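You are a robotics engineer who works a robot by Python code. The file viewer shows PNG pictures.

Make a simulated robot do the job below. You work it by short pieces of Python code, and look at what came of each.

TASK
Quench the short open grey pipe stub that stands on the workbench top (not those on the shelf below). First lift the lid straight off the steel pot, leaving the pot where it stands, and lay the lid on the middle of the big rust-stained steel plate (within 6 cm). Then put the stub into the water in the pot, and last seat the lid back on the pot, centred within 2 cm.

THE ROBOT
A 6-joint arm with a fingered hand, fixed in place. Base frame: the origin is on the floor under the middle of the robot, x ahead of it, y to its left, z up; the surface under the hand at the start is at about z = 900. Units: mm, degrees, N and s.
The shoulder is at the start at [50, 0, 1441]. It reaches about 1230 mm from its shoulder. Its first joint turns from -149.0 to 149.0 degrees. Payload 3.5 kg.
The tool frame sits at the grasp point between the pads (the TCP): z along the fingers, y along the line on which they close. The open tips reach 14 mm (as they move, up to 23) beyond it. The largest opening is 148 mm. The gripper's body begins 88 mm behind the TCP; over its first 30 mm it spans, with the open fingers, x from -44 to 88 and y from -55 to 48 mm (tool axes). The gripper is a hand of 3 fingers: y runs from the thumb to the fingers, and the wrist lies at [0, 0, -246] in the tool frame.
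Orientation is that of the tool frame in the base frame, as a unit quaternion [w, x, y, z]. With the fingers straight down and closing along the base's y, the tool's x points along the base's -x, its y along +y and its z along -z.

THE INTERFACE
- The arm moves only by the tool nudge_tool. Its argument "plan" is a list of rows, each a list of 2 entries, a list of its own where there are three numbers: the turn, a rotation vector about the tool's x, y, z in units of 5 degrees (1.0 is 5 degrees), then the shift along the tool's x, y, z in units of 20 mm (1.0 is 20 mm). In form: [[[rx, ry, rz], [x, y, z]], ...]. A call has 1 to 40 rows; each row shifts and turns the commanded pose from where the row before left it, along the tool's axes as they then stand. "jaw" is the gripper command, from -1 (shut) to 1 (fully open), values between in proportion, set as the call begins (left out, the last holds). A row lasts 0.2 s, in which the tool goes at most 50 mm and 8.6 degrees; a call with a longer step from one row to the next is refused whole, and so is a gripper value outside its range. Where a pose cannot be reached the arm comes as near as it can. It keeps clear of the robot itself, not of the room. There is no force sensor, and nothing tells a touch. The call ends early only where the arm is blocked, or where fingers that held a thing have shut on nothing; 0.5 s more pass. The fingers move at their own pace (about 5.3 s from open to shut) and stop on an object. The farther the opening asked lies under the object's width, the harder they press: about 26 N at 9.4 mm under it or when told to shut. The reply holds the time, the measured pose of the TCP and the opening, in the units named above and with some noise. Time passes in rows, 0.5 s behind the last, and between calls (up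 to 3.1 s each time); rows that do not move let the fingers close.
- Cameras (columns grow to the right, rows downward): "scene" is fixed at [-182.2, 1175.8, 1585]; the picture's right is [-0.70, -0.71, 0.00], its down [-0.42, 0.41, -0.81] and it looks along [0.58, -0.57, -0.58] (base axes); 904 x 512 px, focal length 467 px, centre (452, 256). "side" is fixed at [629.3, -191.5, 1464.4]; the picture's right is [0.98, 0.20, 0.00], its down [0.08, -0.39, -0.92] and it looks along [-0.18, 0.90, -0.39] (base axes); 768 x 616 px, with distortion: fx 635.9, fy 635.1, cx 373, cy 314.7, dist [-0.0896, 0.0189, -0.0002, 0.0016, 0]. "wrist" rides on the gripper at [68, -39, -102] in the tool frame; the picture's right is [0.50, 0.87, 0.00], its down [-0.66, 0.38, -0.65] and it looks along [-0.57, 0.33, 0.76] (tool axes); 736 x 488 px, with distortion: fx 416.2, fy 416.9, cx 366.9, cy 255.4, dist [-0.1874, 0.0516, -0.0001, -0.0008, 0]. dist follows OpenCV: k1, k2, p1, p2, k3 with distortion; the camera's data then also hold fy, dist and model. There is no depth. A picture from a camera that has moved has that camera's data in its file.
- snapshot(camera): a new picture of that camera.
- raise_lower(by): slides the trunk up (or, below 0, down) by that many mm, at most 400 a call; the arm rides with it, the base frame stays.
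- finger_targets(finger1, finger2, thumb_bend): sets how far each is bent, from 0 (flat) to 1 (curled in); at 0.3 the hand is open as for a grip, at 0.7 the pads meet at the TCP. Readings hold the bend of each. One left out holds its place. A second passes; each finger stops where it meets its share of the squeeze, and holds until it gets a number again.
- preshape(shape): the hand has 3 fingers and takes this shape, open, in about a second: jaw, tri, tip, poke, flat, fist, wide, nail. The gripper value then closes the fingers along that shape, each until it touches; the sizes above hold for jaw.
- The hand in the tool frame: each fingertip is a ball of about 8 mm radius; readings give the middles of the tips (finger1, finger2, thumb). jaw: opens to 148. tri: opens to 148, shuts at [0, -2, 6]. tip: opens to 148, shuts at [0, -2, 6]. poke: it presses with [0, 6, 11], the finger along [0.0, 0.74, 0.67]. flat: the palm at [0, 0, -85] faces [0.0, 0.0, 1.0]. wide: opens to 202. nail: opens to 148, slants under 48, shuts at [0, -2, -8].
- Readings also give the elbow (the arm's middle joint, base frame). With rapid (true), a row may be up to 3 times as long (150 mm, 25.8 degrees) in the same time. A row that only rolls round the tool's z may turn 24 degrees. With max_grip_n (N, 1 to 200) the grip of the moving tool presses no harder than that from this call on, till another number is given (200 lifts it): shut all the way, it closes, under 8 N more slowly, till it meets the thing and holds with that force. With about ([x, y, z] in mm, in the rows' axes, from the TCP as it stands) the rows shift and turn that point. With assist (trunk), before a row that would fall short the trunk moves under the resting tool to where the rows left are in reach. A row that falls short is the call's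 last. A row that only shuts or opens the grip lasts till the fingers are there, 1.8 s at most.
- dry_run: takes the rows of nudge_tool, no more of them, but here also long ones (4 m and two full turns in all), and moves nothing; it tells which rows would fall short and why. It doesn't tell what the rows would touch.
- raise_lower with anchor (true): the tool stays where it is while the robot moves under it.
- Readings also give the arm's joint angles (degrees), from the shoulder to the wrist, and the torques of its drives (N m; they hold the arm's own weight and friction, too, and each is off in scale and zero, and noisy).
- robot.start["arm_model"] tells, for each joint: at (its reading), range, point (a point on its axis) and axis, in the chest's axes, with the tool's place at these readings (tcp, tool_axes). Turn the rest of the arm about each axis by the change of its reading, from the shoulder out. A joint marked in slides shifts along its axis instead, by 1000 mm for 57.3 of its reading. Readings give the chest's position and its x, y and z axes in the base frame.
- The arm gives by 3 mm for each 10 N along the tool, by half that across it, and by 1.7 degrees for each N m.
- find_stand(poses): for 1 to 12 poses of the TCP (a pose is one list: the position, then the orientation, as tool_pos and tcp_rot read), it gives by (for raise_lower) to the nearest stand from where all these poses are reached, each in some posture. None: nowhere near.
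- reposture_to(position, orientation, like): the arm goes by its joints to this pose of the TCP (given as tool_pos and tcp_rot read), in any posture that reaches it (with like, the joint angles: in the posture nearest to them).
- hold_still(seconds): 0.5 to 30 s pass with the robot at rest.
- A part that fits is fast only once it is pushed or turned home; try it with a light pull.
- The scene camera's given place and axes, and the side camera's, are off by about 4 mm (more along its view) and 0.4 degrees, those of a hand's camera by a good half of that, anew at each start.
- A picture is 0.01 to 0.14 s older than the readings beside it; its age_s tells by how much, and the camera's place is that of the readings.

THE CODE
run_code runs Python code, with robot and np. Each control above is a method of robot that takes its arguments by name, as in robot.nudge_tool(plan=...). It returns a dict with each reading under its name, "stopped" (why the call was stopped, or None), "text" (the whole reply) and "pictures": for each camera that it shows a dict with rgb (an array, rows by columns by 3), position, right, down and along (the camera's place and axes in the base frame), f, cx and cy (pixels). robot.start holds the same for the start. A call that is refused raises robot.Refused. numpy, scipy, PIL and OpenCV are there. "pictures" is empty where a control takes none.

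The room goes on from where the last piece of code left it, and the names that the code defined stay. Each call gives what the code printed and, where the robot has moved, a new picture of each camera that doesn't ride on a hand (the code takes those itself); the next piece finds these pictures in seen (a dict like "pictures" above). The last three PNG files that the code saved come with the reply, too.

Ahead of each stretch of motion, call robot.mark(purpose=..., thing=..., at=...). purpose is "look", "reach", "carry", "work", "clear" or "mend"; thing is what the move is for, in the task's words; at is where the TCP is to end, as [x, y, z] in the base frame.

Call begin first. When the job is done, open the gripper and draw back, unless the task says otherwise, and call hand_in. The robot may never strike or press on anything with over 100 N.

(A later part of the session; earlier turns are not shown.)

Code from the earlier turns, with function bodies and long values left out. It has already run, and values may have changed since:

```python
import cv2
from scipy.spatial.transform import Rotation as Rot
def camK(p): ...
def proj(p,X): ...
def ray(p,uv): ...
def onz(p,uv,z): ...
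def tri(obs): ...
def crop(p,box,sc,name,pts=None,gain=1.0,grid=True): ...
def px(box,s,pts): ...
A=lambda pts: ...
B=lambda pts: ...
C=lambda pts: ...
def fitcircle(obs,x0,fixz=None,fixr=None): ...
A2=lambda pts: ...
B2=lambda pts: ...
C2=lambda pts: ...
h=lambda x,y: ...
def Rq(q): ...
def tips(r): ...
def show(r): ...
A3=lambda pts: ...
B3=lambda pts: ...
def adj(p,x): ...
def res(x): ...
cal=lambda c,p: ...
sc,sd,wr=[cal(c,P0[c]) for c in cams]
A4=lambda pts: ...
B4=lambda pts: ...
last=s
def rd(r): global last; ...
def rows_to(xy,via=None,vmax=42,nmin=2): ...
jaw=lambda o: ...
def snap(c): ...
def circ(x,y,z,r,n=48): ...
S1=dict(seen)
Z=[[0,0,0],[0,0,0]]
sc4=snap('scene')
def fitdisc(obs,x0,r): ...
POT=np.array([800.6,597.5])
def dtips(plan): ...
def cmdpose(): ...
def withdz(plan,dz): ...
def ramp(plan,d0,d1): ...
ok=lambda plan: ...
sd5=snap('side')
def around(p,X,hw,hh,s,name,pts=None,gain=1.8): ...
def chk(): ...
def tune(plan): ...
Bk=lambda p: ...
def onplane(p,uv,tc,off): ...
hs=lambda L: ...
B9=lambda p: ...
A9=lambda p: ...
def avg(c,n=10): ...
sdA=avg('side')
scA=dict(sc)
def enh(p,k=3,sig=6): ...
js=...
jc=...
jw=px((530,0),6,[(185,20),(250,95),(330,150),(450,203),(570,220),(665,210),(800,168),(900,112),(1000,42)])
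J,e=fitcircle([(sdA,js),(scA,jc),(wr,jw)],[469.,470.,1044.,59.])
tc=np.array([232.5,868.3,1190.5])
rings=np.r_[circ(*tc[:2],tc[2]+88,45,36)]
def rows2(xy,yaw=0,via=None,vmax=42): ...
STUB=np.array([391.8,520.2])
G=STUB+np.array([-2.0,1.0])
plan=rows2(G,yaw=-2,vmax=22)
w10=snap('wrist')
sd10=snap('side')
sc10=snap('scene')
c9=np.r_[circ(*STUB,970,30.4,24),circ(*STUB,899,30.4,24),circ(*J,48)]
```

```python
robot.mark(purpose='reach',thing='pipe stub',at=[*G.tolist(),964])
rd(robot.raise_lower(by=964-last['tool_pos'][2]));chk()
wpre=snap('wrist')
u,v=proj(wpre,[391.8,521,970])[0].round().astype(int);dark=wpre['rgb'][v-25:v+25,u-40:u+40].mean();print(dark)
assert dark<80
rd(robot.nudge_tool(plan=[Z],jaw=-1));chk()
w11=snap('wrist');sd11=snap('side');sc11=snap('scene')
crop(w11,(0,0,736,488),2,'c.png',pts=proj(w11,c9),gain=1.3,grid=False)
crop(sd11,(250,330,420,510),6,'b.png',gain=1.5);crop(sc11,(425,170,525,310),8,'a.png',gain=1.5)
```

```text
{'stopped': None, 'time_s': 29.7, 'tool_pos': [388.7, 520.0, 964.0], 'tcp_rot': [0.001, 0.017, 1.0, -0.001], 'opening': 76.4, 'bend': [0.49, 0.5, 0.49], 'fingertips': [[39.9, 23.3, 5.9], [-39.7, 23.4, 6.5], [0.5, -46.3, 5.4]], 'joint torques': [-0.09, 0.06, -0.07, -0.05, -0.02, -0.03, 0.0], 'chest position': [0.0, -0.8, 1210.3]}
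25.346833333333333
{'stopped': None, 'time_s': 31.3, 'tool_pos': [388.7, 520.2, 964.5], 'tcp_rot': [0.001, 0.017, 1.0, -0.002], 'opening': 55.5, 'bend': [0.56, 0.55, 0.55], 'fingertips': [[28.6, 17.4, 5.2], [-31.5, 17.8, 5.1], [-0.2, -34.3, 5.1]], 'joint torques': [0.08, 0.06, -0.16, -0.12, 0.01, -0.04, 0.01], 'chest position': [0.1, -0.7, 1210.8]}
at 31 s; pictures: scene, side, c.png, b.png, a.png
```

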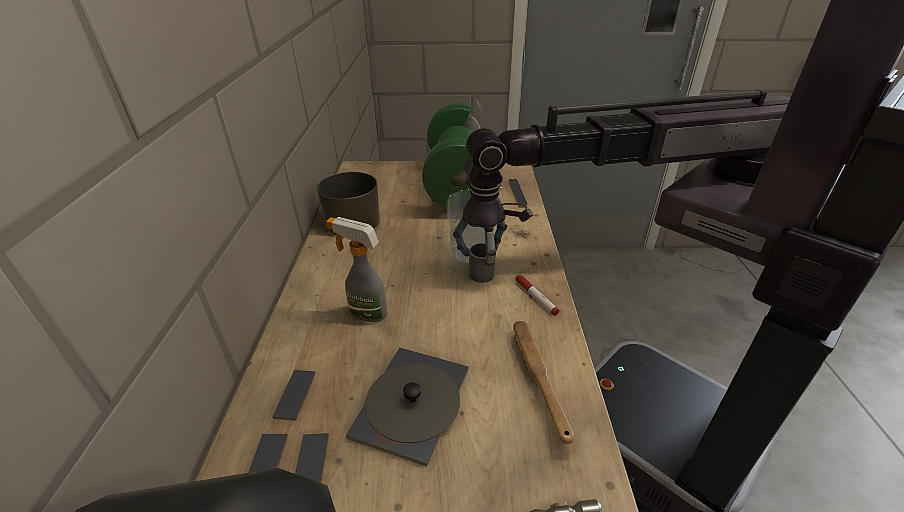

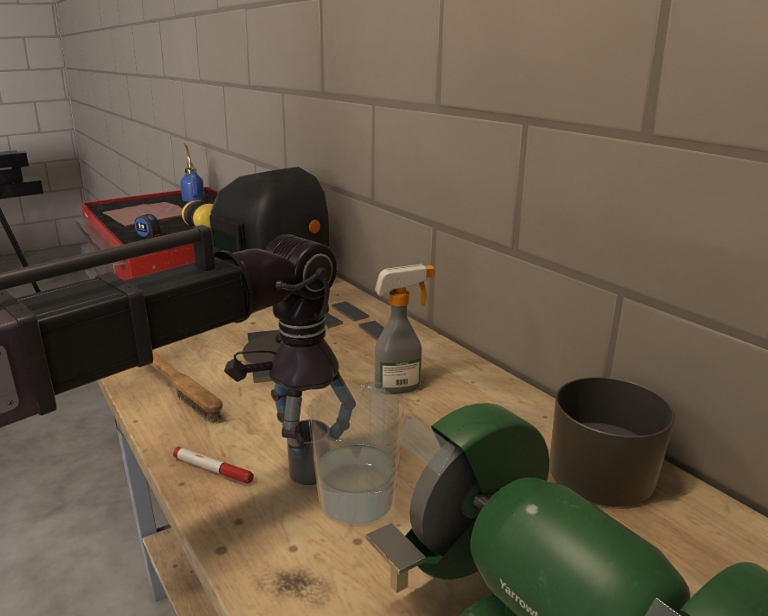

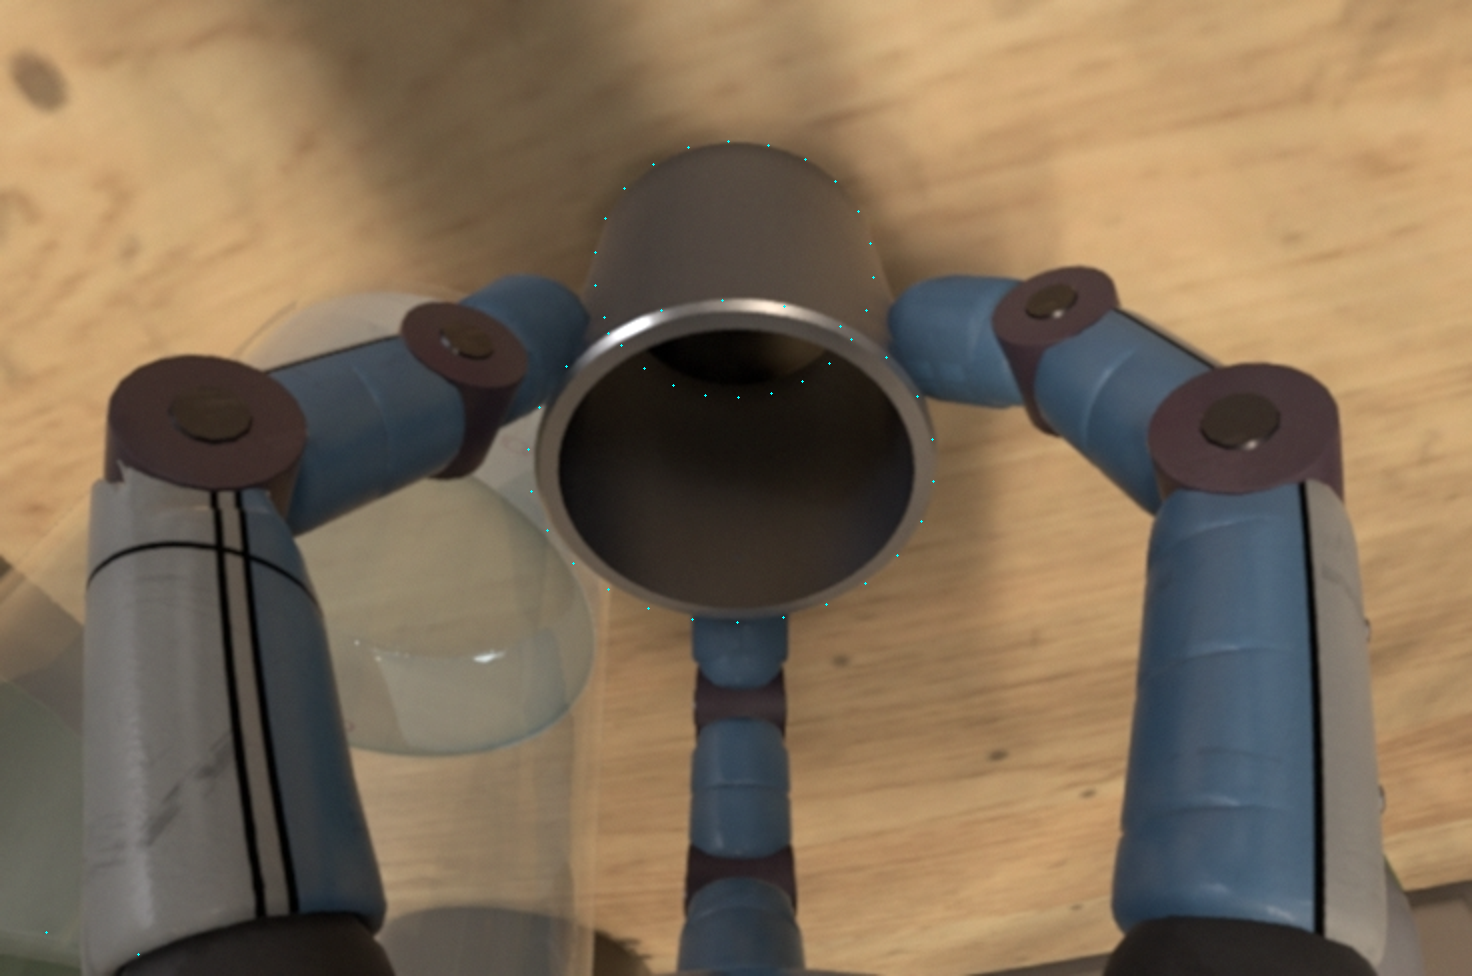

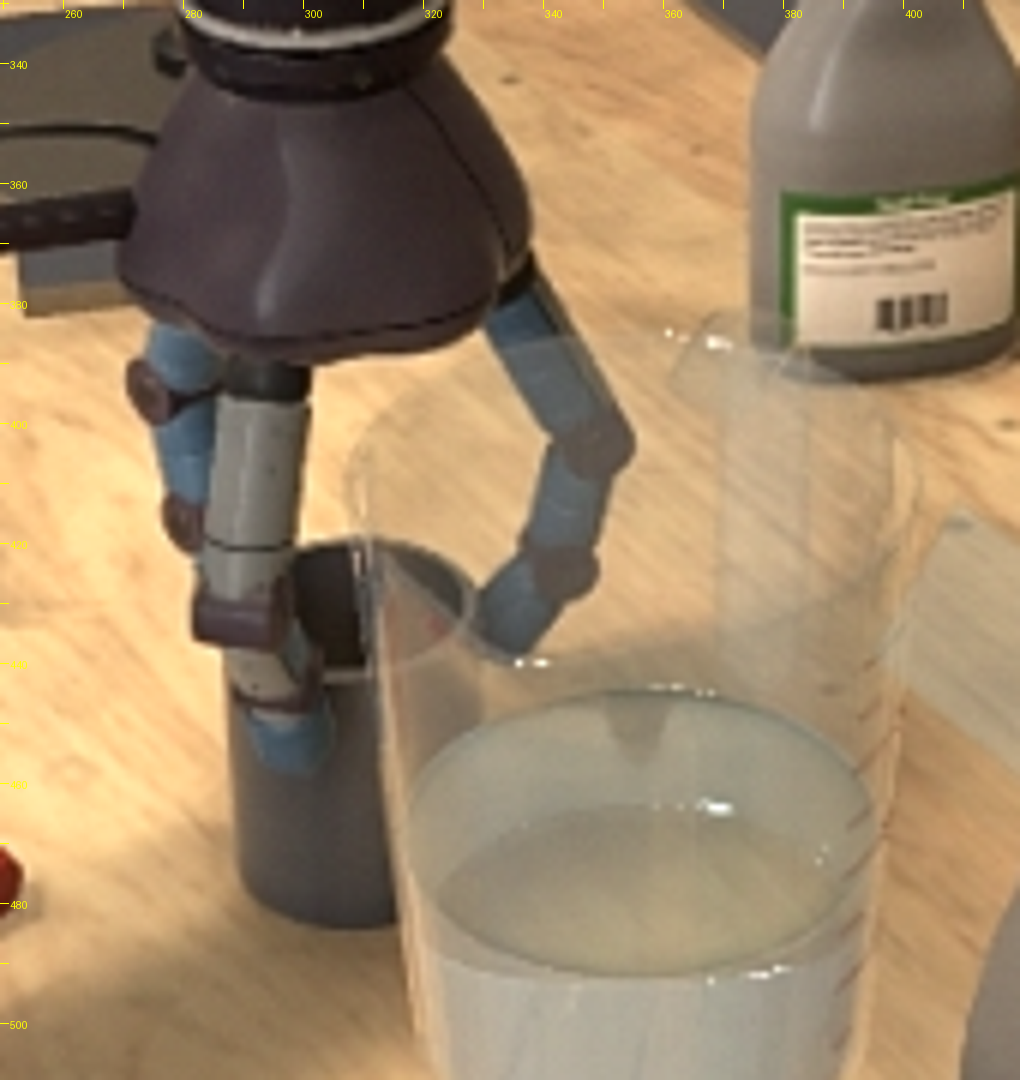

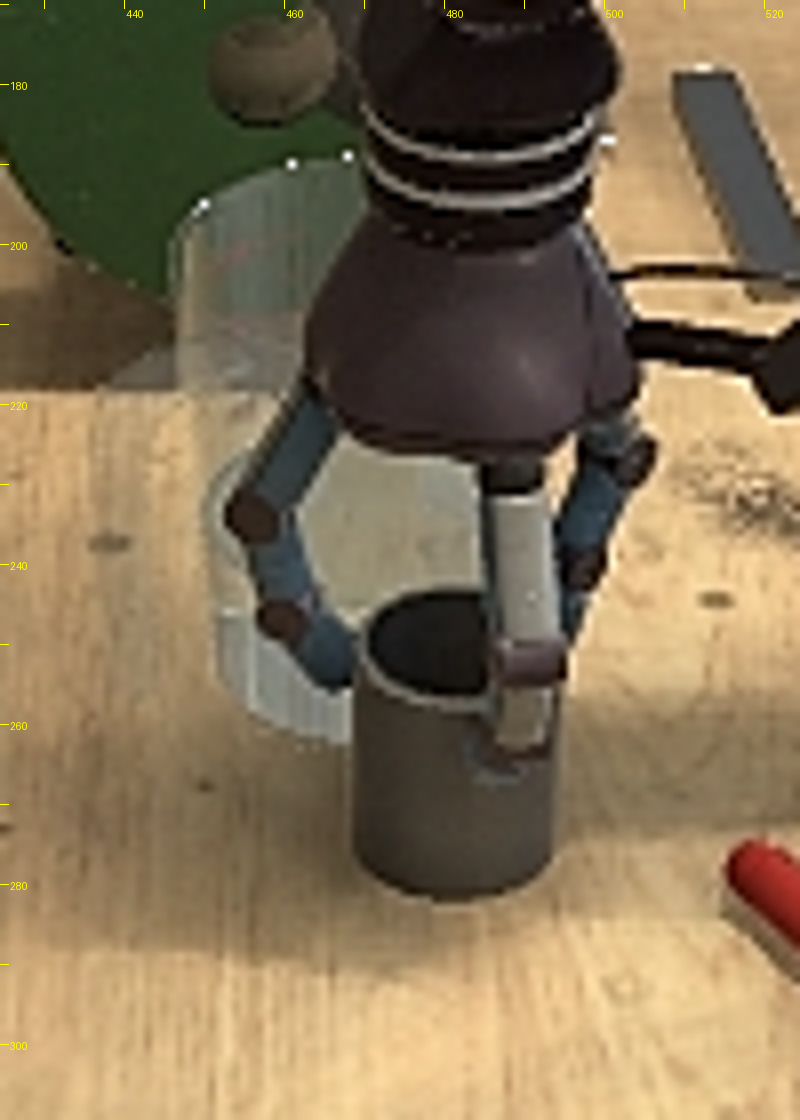

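```python
robot.mark(purpose='carry',thing='pipe stub',at=[*POT.tolist(),968])
rd(robot.raise_lower(by=18));chk()
assert last['opening']>50
p,_=cmdpose()
rd(robot.nudge_tool(plan=rows2(p[:2]+np.array([-11,9]),yaw=-2)));chk()
assert last['opening']>50
rd(robot.raise_lower(by=1142-last['tool_pos'][2]));chk()
w12=snap('wrist');sd12=snap('side');sc12=snap('scene')
t=np.array(last['tool_pos']);c12=np.r_[circ(t[0]+2,t[1]+.5,t[2]+5.5,30.4,24),circ(t[0]+2,t[1]+.5,t[2]-65.5,30.4,24)]
crop(w12,(0,0,736,488),2,'c.png',pts=proj(w12,c12),gain=1.3,grid=False)
Bq=around(sd12,t,60,75,6,'b.png',c12)
```

```text
{'stopped': None, 'time_s': 32.2, 'tool_pos': [390.3, 521.2, 982.9], 'tcp_rot': [0.0, 0.017, 1.0, -0.002], 'opening': 55.5, 'bend': [0.56, 0.55, 0.55], 'fingertips': [[28.6, 17.4, 5.2], [-31.5, 17.8, 5.1], [-0.2, -34.3, 5.1]], 'joint torques': [-0.18, 0.07, 0.26, 0.25, -0.03, -0.03, 0.01], 'chest position': [0.7, 1.2, 1229.2]}
from [388.96 520.73 982.3 ] rows 2
start -2.5 2.0 end -2.5 2.0
{'stopped': None, 'time_s': 33.0, 'tool_pos': [378.6, 531.3, 984.1], 'tcp_rot': [0.001, 0.017, 1.0, -0.002], 'opening': 55.5, 'bend': [0.56, 0.55, 0.55], 'fingertips': [[28.6, 17.4, 5.2], [-31.5, 17.8, 5.1], [-0.2, -34.3, 5.1]], 'joint torques': [-0.14, 0.04, 0.21, 0.16, 0.01, -0.06, 0.04], 'chest position': [0.7, 1.3, 1229.6]}
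{'stopped': None, 'time_s': 35.3, 'tool_pos': [379.3, 531.0, 1140.7], 'tcp_rot': [0.001, 0.017, 1.0, -0.002], 'opening': 55.5, 'bend': [0.56, 0.55, 0.55], 'fingertips': [[28.6, 17.4, 5.2], [-31.5, 17.8, 5.1], [0.5, -33.4, 5.3]], 'joint torques': [0.05, 0.06, 0.15, 0.16, -0.02, -0.03, 0.0], 'chest position': [-0.4, 0.5, 1386.7]}
b.png (np.int64(238), np.int64(239), np.int64(358), np.int64(389))
at 35 s; pictures: scene, side, c.png, b.png
```

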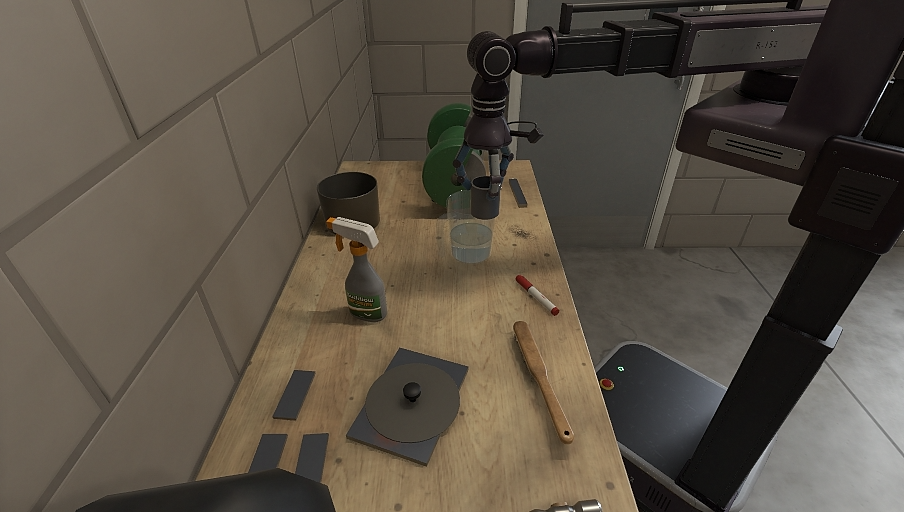

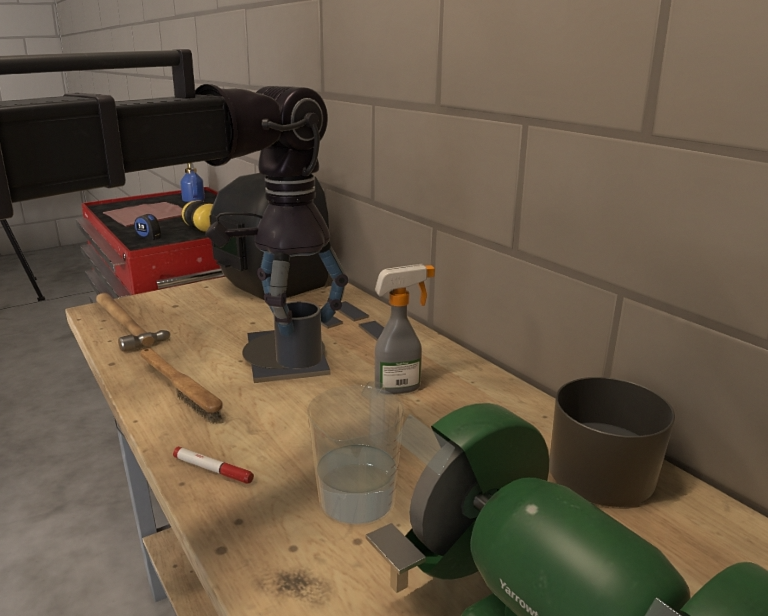

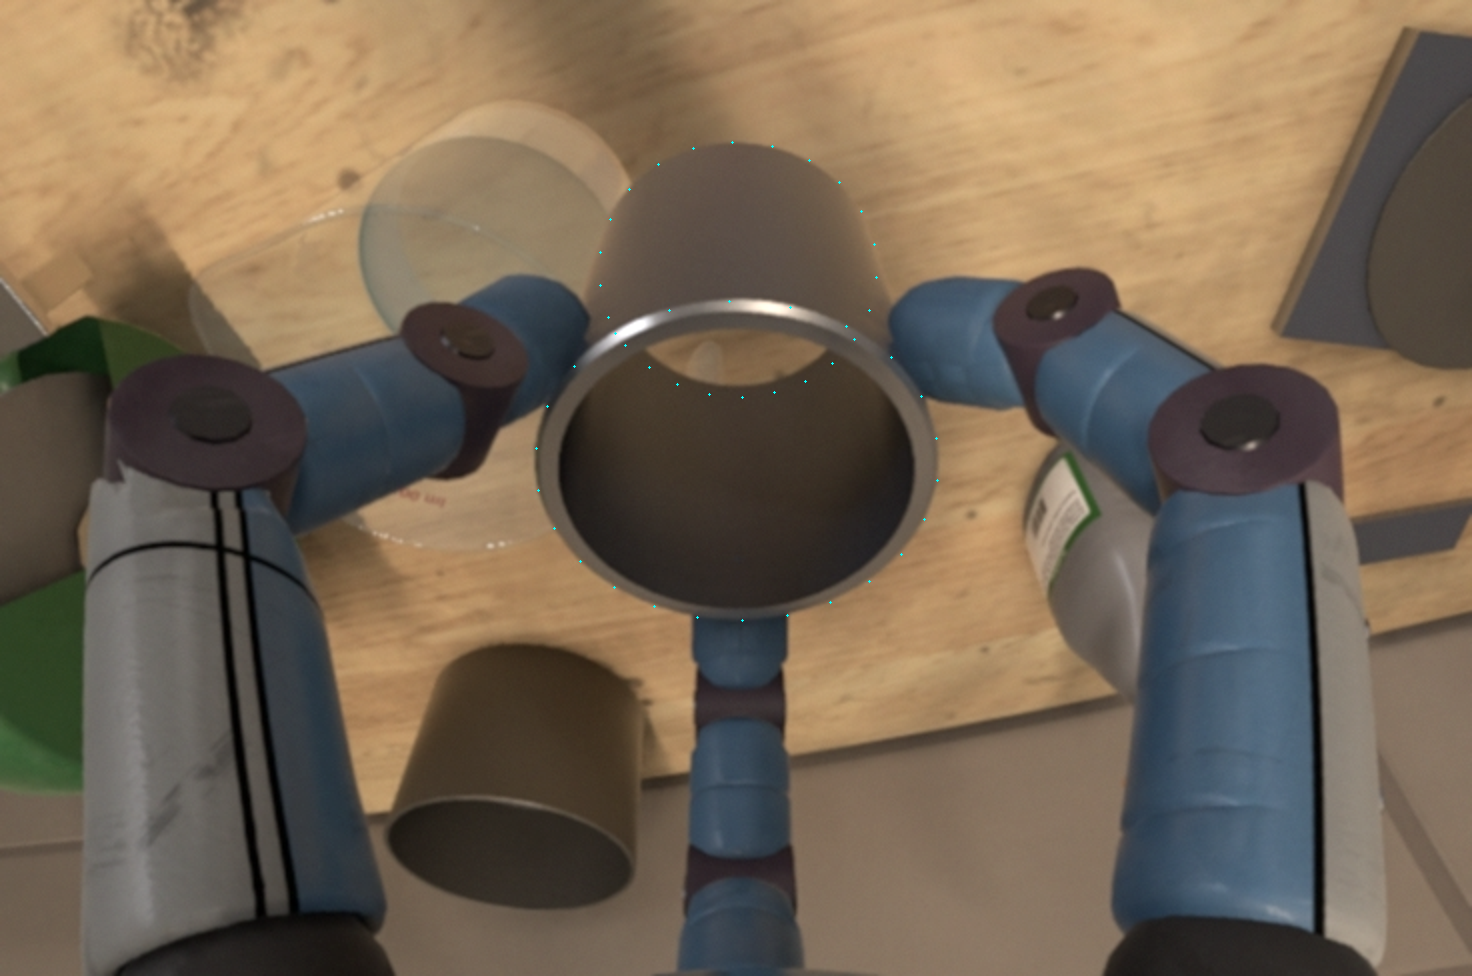

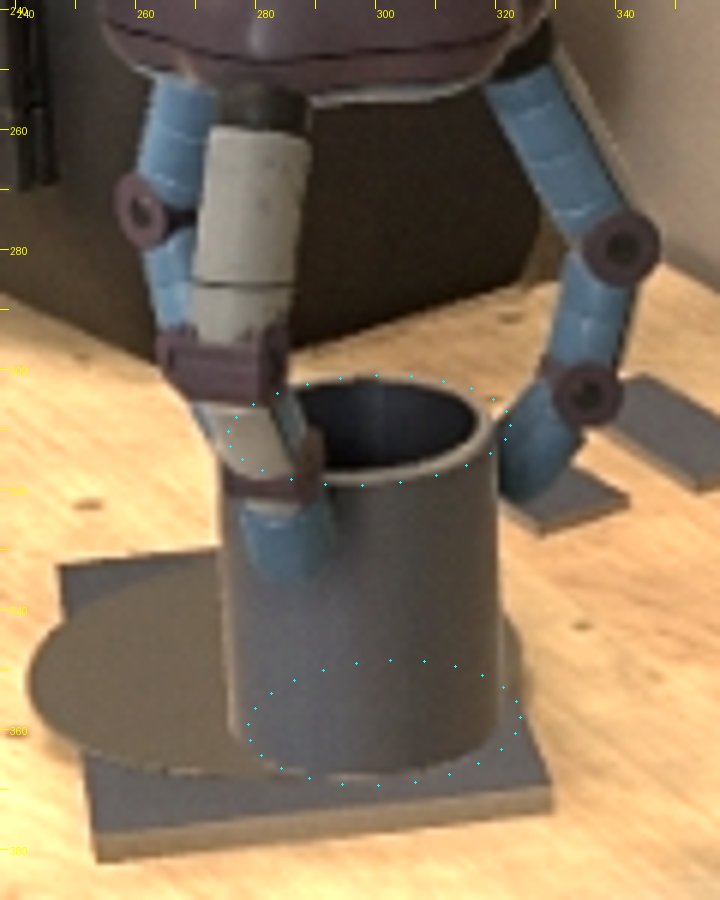

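```python
POT=np.array([800.8,598.3])
rd(robot.nudge_tool(plan=rows2(POT,yaw=0,vmax=38)));chk()
w13=avg('wrist',4);sd13=snap('side');sc13=snap('scene')
t=np.array(last['tool_pos'])
crop(w13,(130,0,606,330),3,'c.png',pts=proj(w13,circ(*POT,1015,77.9)),gain=1.8,grid=False)
Bq=around(sd13,t-[0,0,80],90,140,4,'b.png',circ(*POT,1015,77.9))
```

```text
from [ 378.6   529.76 1140.2 ] rows 16
start -2.0 2.5 end -2.5 0.5
{'stopped': None, 'time_s': 38.9, 'tool_pos': [800.7, 599.0, 1140.0], 'tcp_rot': [0.001, 0.0, 1.0, 0.003], 'opening': 55.6, 'bend': [0.56, 0.55, 0.55], 'fingertips': [[28.6, 17.4, 5.2], [-31.5, 17.8, 5.1], [0.5, -33.4, 5.3]], 'joint torques': [0.39, 0.05, 0.31, 0.28, -0.08, 0.08, -0.01], 'chest position': [-0.3, 0.3, 1386.7]}
b.png (np.int64(529), np.int64(235), np.int64(709), np.int64(515))
at 39 s; pictures: scene, side, c.png, b.png
```

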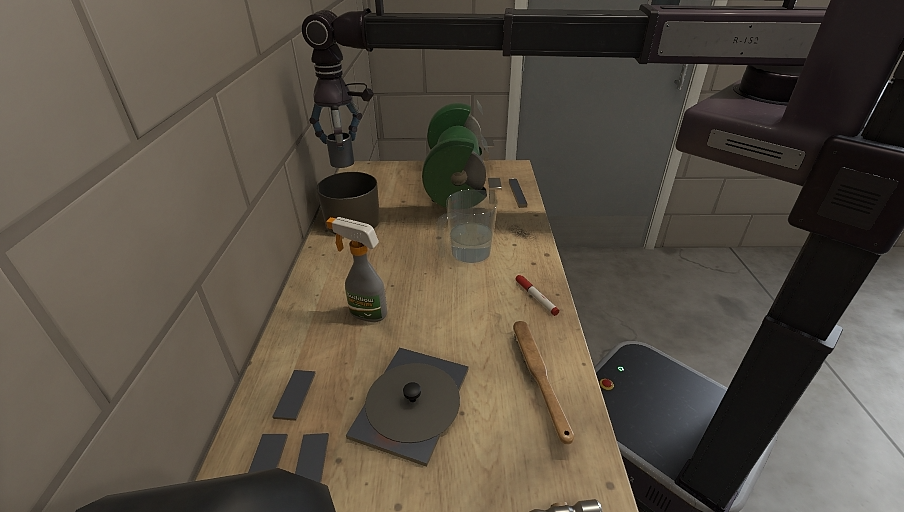

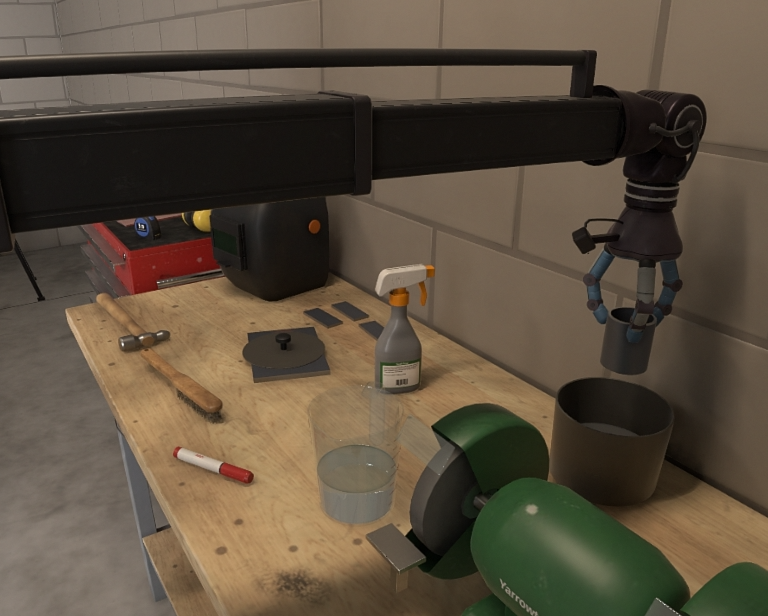

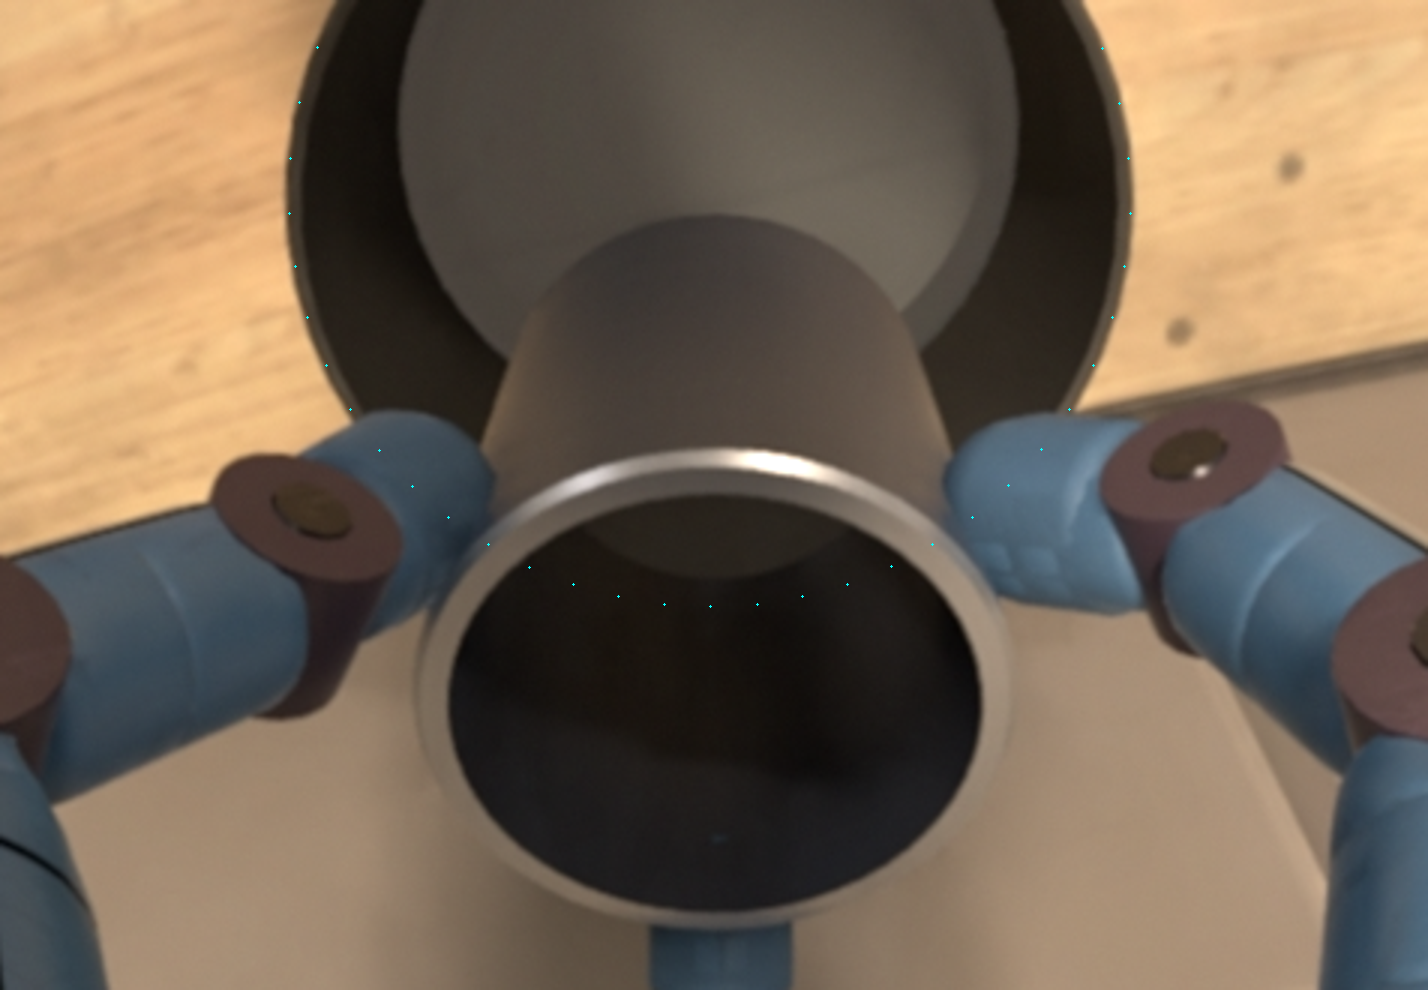

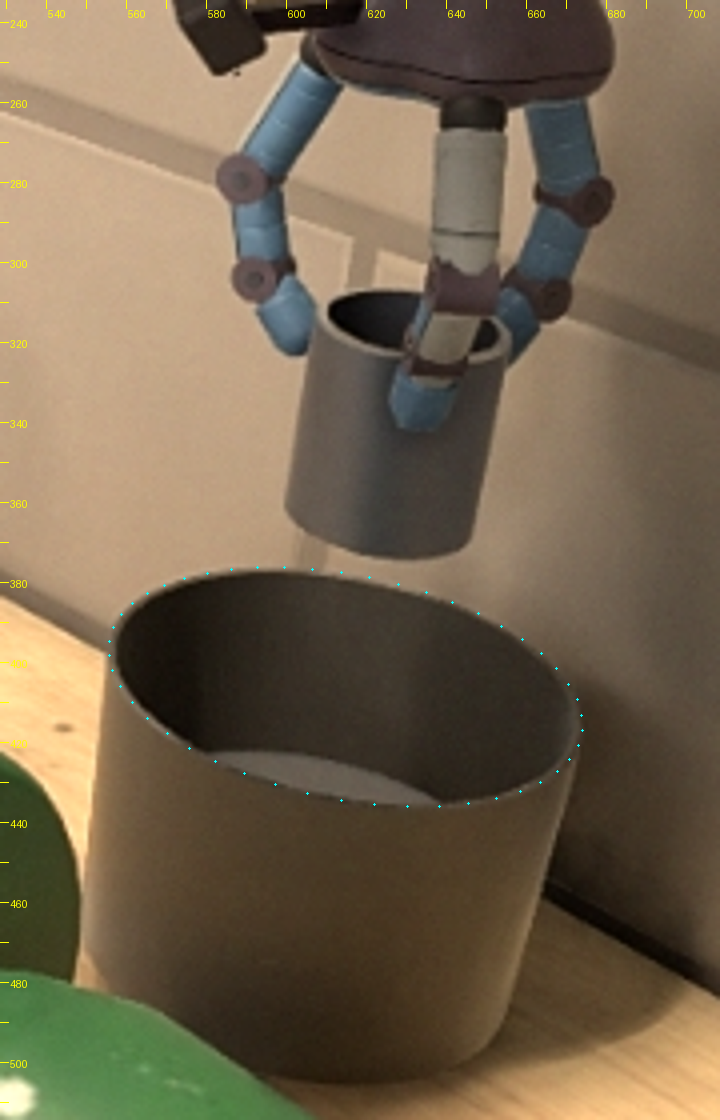

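```python
rd(robot.raise_lower(by=968-last['tool_pos'][2]));chk()
w14=avg('wrist',4);sd14=snap('side');sc14=snap('scene')
t=np.array(last['tool_pos'])
crop(w14,(0,0,736,488),2,'c.png',pts=proj(w14,circ(*POT,1015,77.9)[[*range(0,16),*range(40,48)]]),gain=1.8,grid=False)
Bq=around(sd14,t+[0,0,20],90,100,5,'b.png',circ(*POT,1015,77.9))
Aq=around(sc14,t+[0,0,40],50,50,9,'a.png',circ(*POT,1015,77.9))
```

```text
{'stopped': None, 'time_s': 41.2, 'tool_pos': [801.7, 601.3, 967.9], 'tcp_rot': [0.001, 0.0, 1.0, 0.003], 'opening': 55.6, 'bend': [0.56, 0.55, 0.55], 'fingertips': [[28.6, 17.4, 5.2], [-31.5, 17.8, 5.1], [0.5, -33.4, 5.3]], 'joint torques': [0.55, 0.05, 0.1, 0.12, -0.08, -0.02, -0.02], 'chest position': [-0.4, 1.0, 1213.4]}
b.png (np.int64(521), np.int64(320), np.int64(701), np.int64(520))
a.png (np.int64(296), np.int64(137), np.int64(396), np.int64(237))
at 41 s; pictures: scene, side, c.png, b.png, a.png
```

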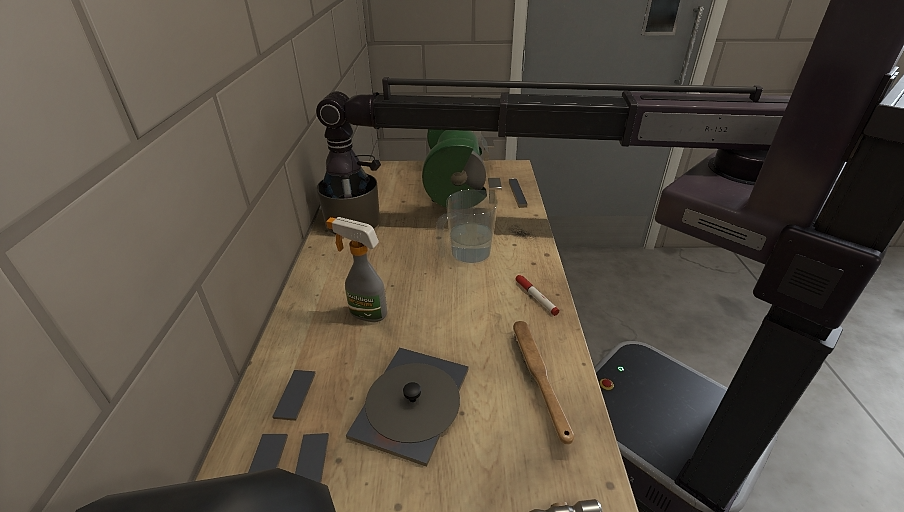

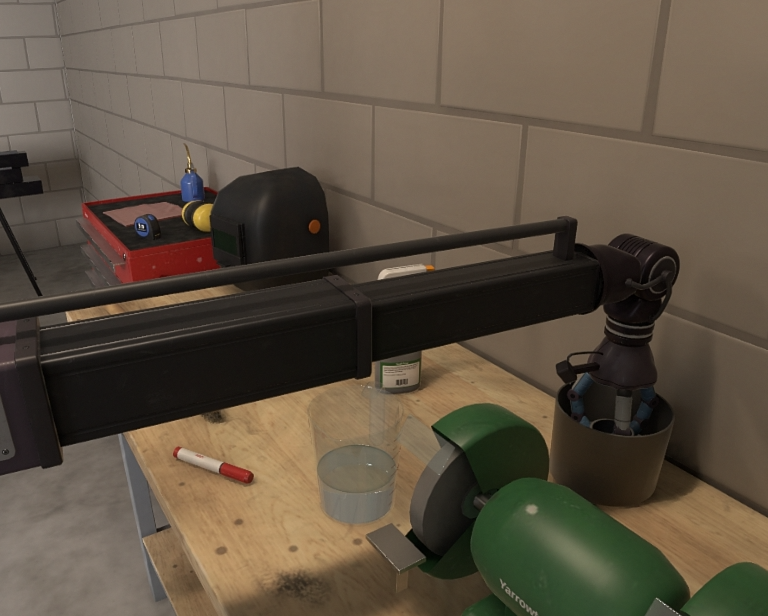

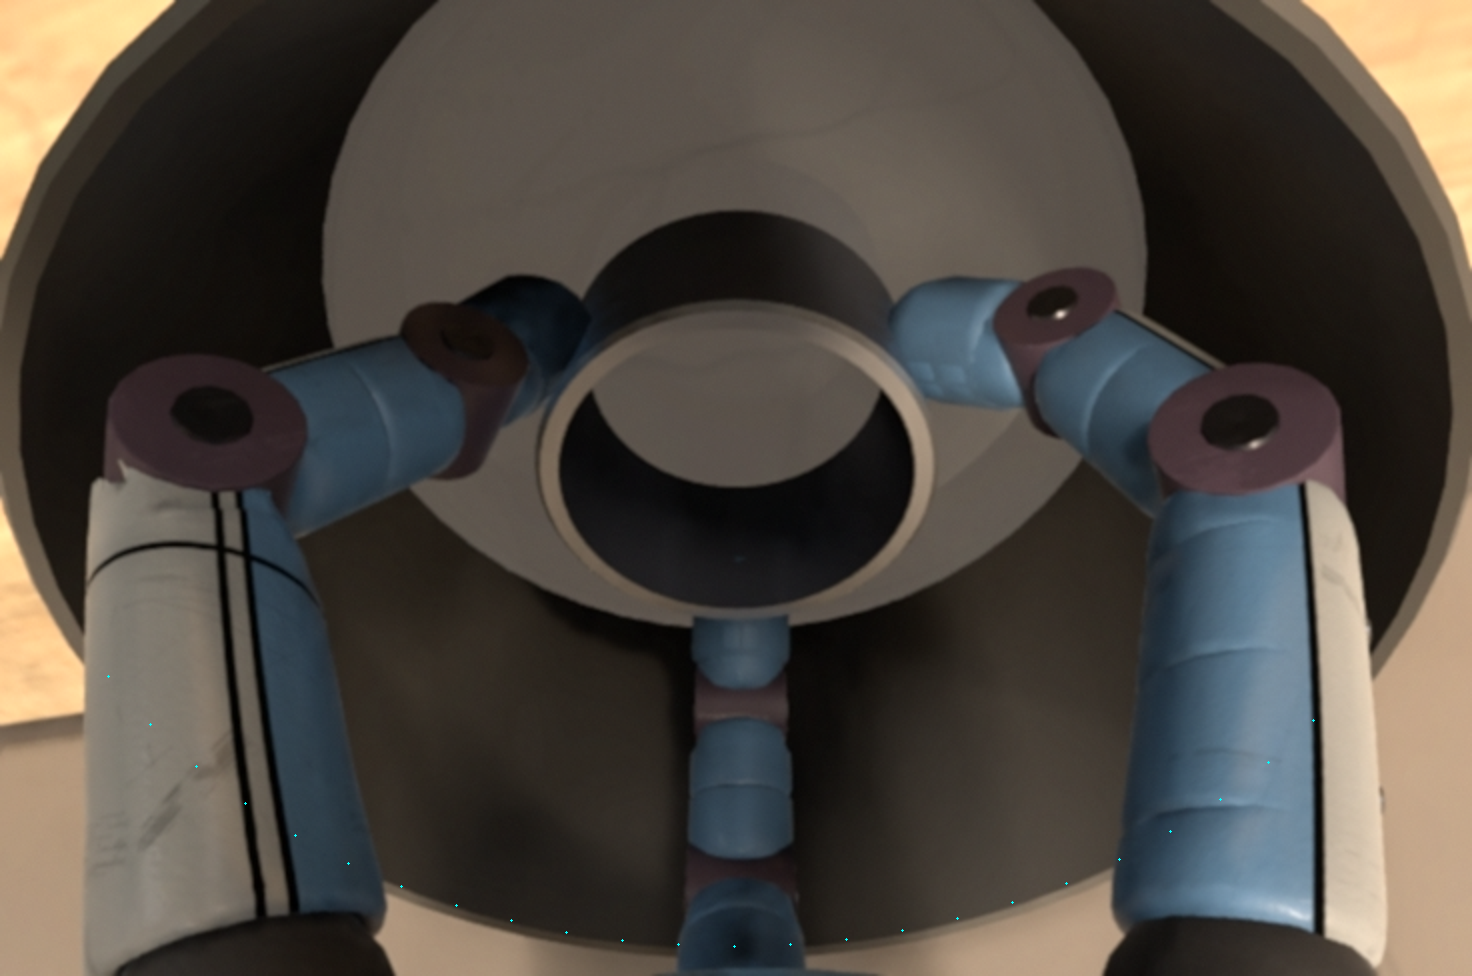

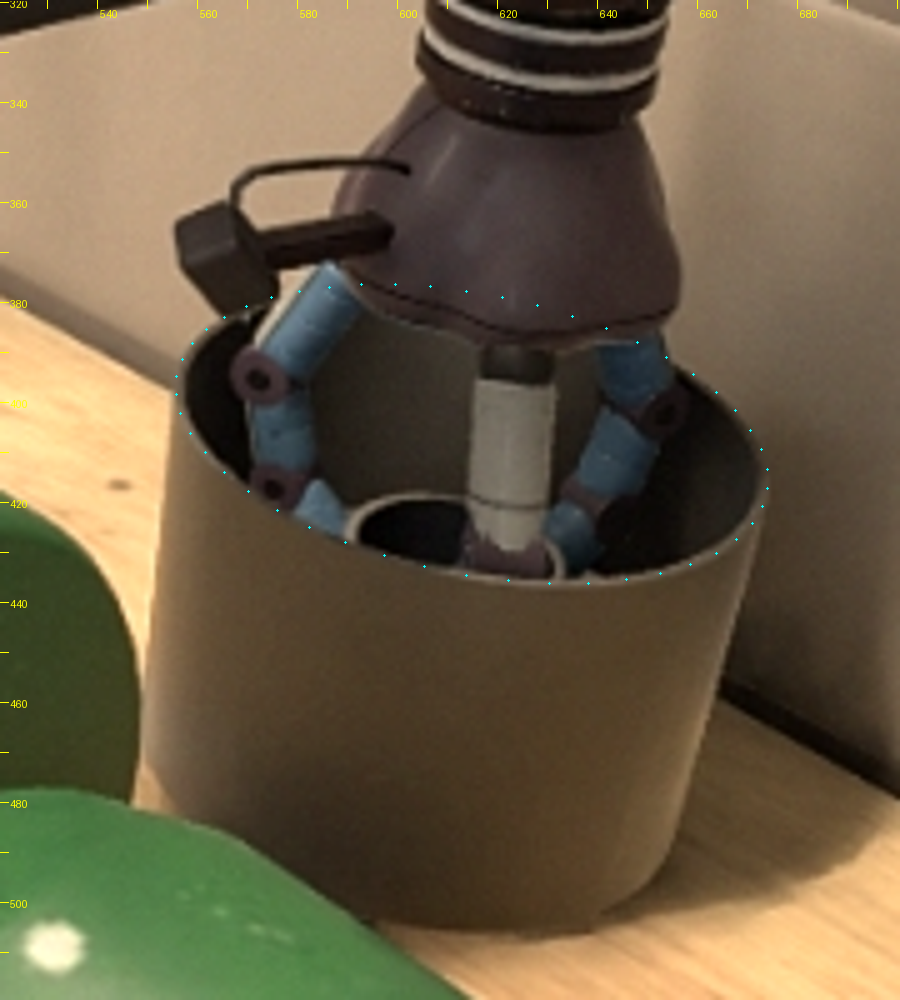

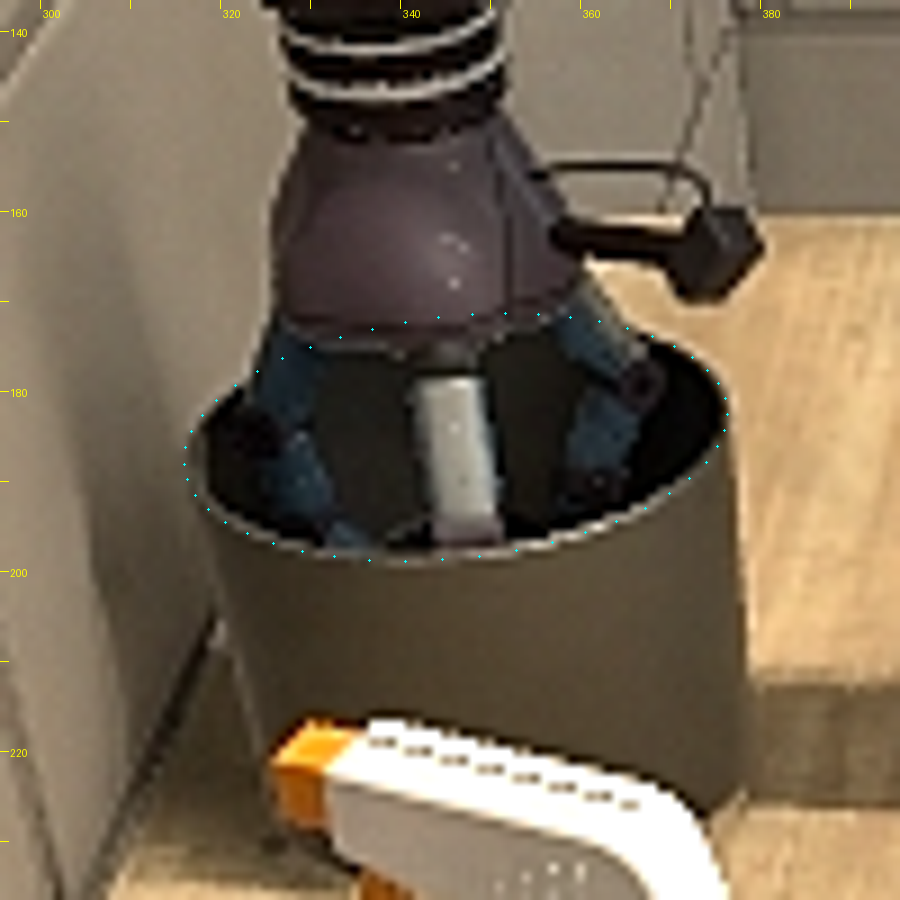

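```python
robot.mark(purpose='clear',thing='pipe stub',at=[*POT.tolist(),1085])
rd(robot.nudge_tool(plan=[Z],jaw=jaw(69)));chk()
w15=avg('wrist',4)
crop(w15,(0,0,736,488),2,'c.png',gain=1.8,grid=False)
L0=np.array([233,870,925.])
Bq=around(sd13,L0,55,35,9,'b.png');Aq=around(sc13,L0,55,55,8,'a.png')
```

```text
{'stopped': None, 'time_s': 42.4, 'tool_pos': [802.2, 598.0, 969.1], 'tcp_rot': [-0.002, 0.0, 1.0, -0.002], 'opening': 69.0, 'bend': [0.52, 0.52, 0.51], 'fingertips': [[35.6, 21.4, 6.3], [-36.0, 20.9, 6.1], [-0.2, -43.5, 5.0]], 'joint torques': [0.06, 0.05, 0.53, 0.53, -0.05, 0.21, 0.0], 'chest position': [-0.8, 0.7, 1213.4]}
b.png (np.int64(230), np.int64(307), np.int64(340), np.int64(377))
a.png (np.int64(356), np.int64(337), np.int64(466), np.int64(447))
at 42 s; pictures: scene, side, c.png, b.png, a.png
```

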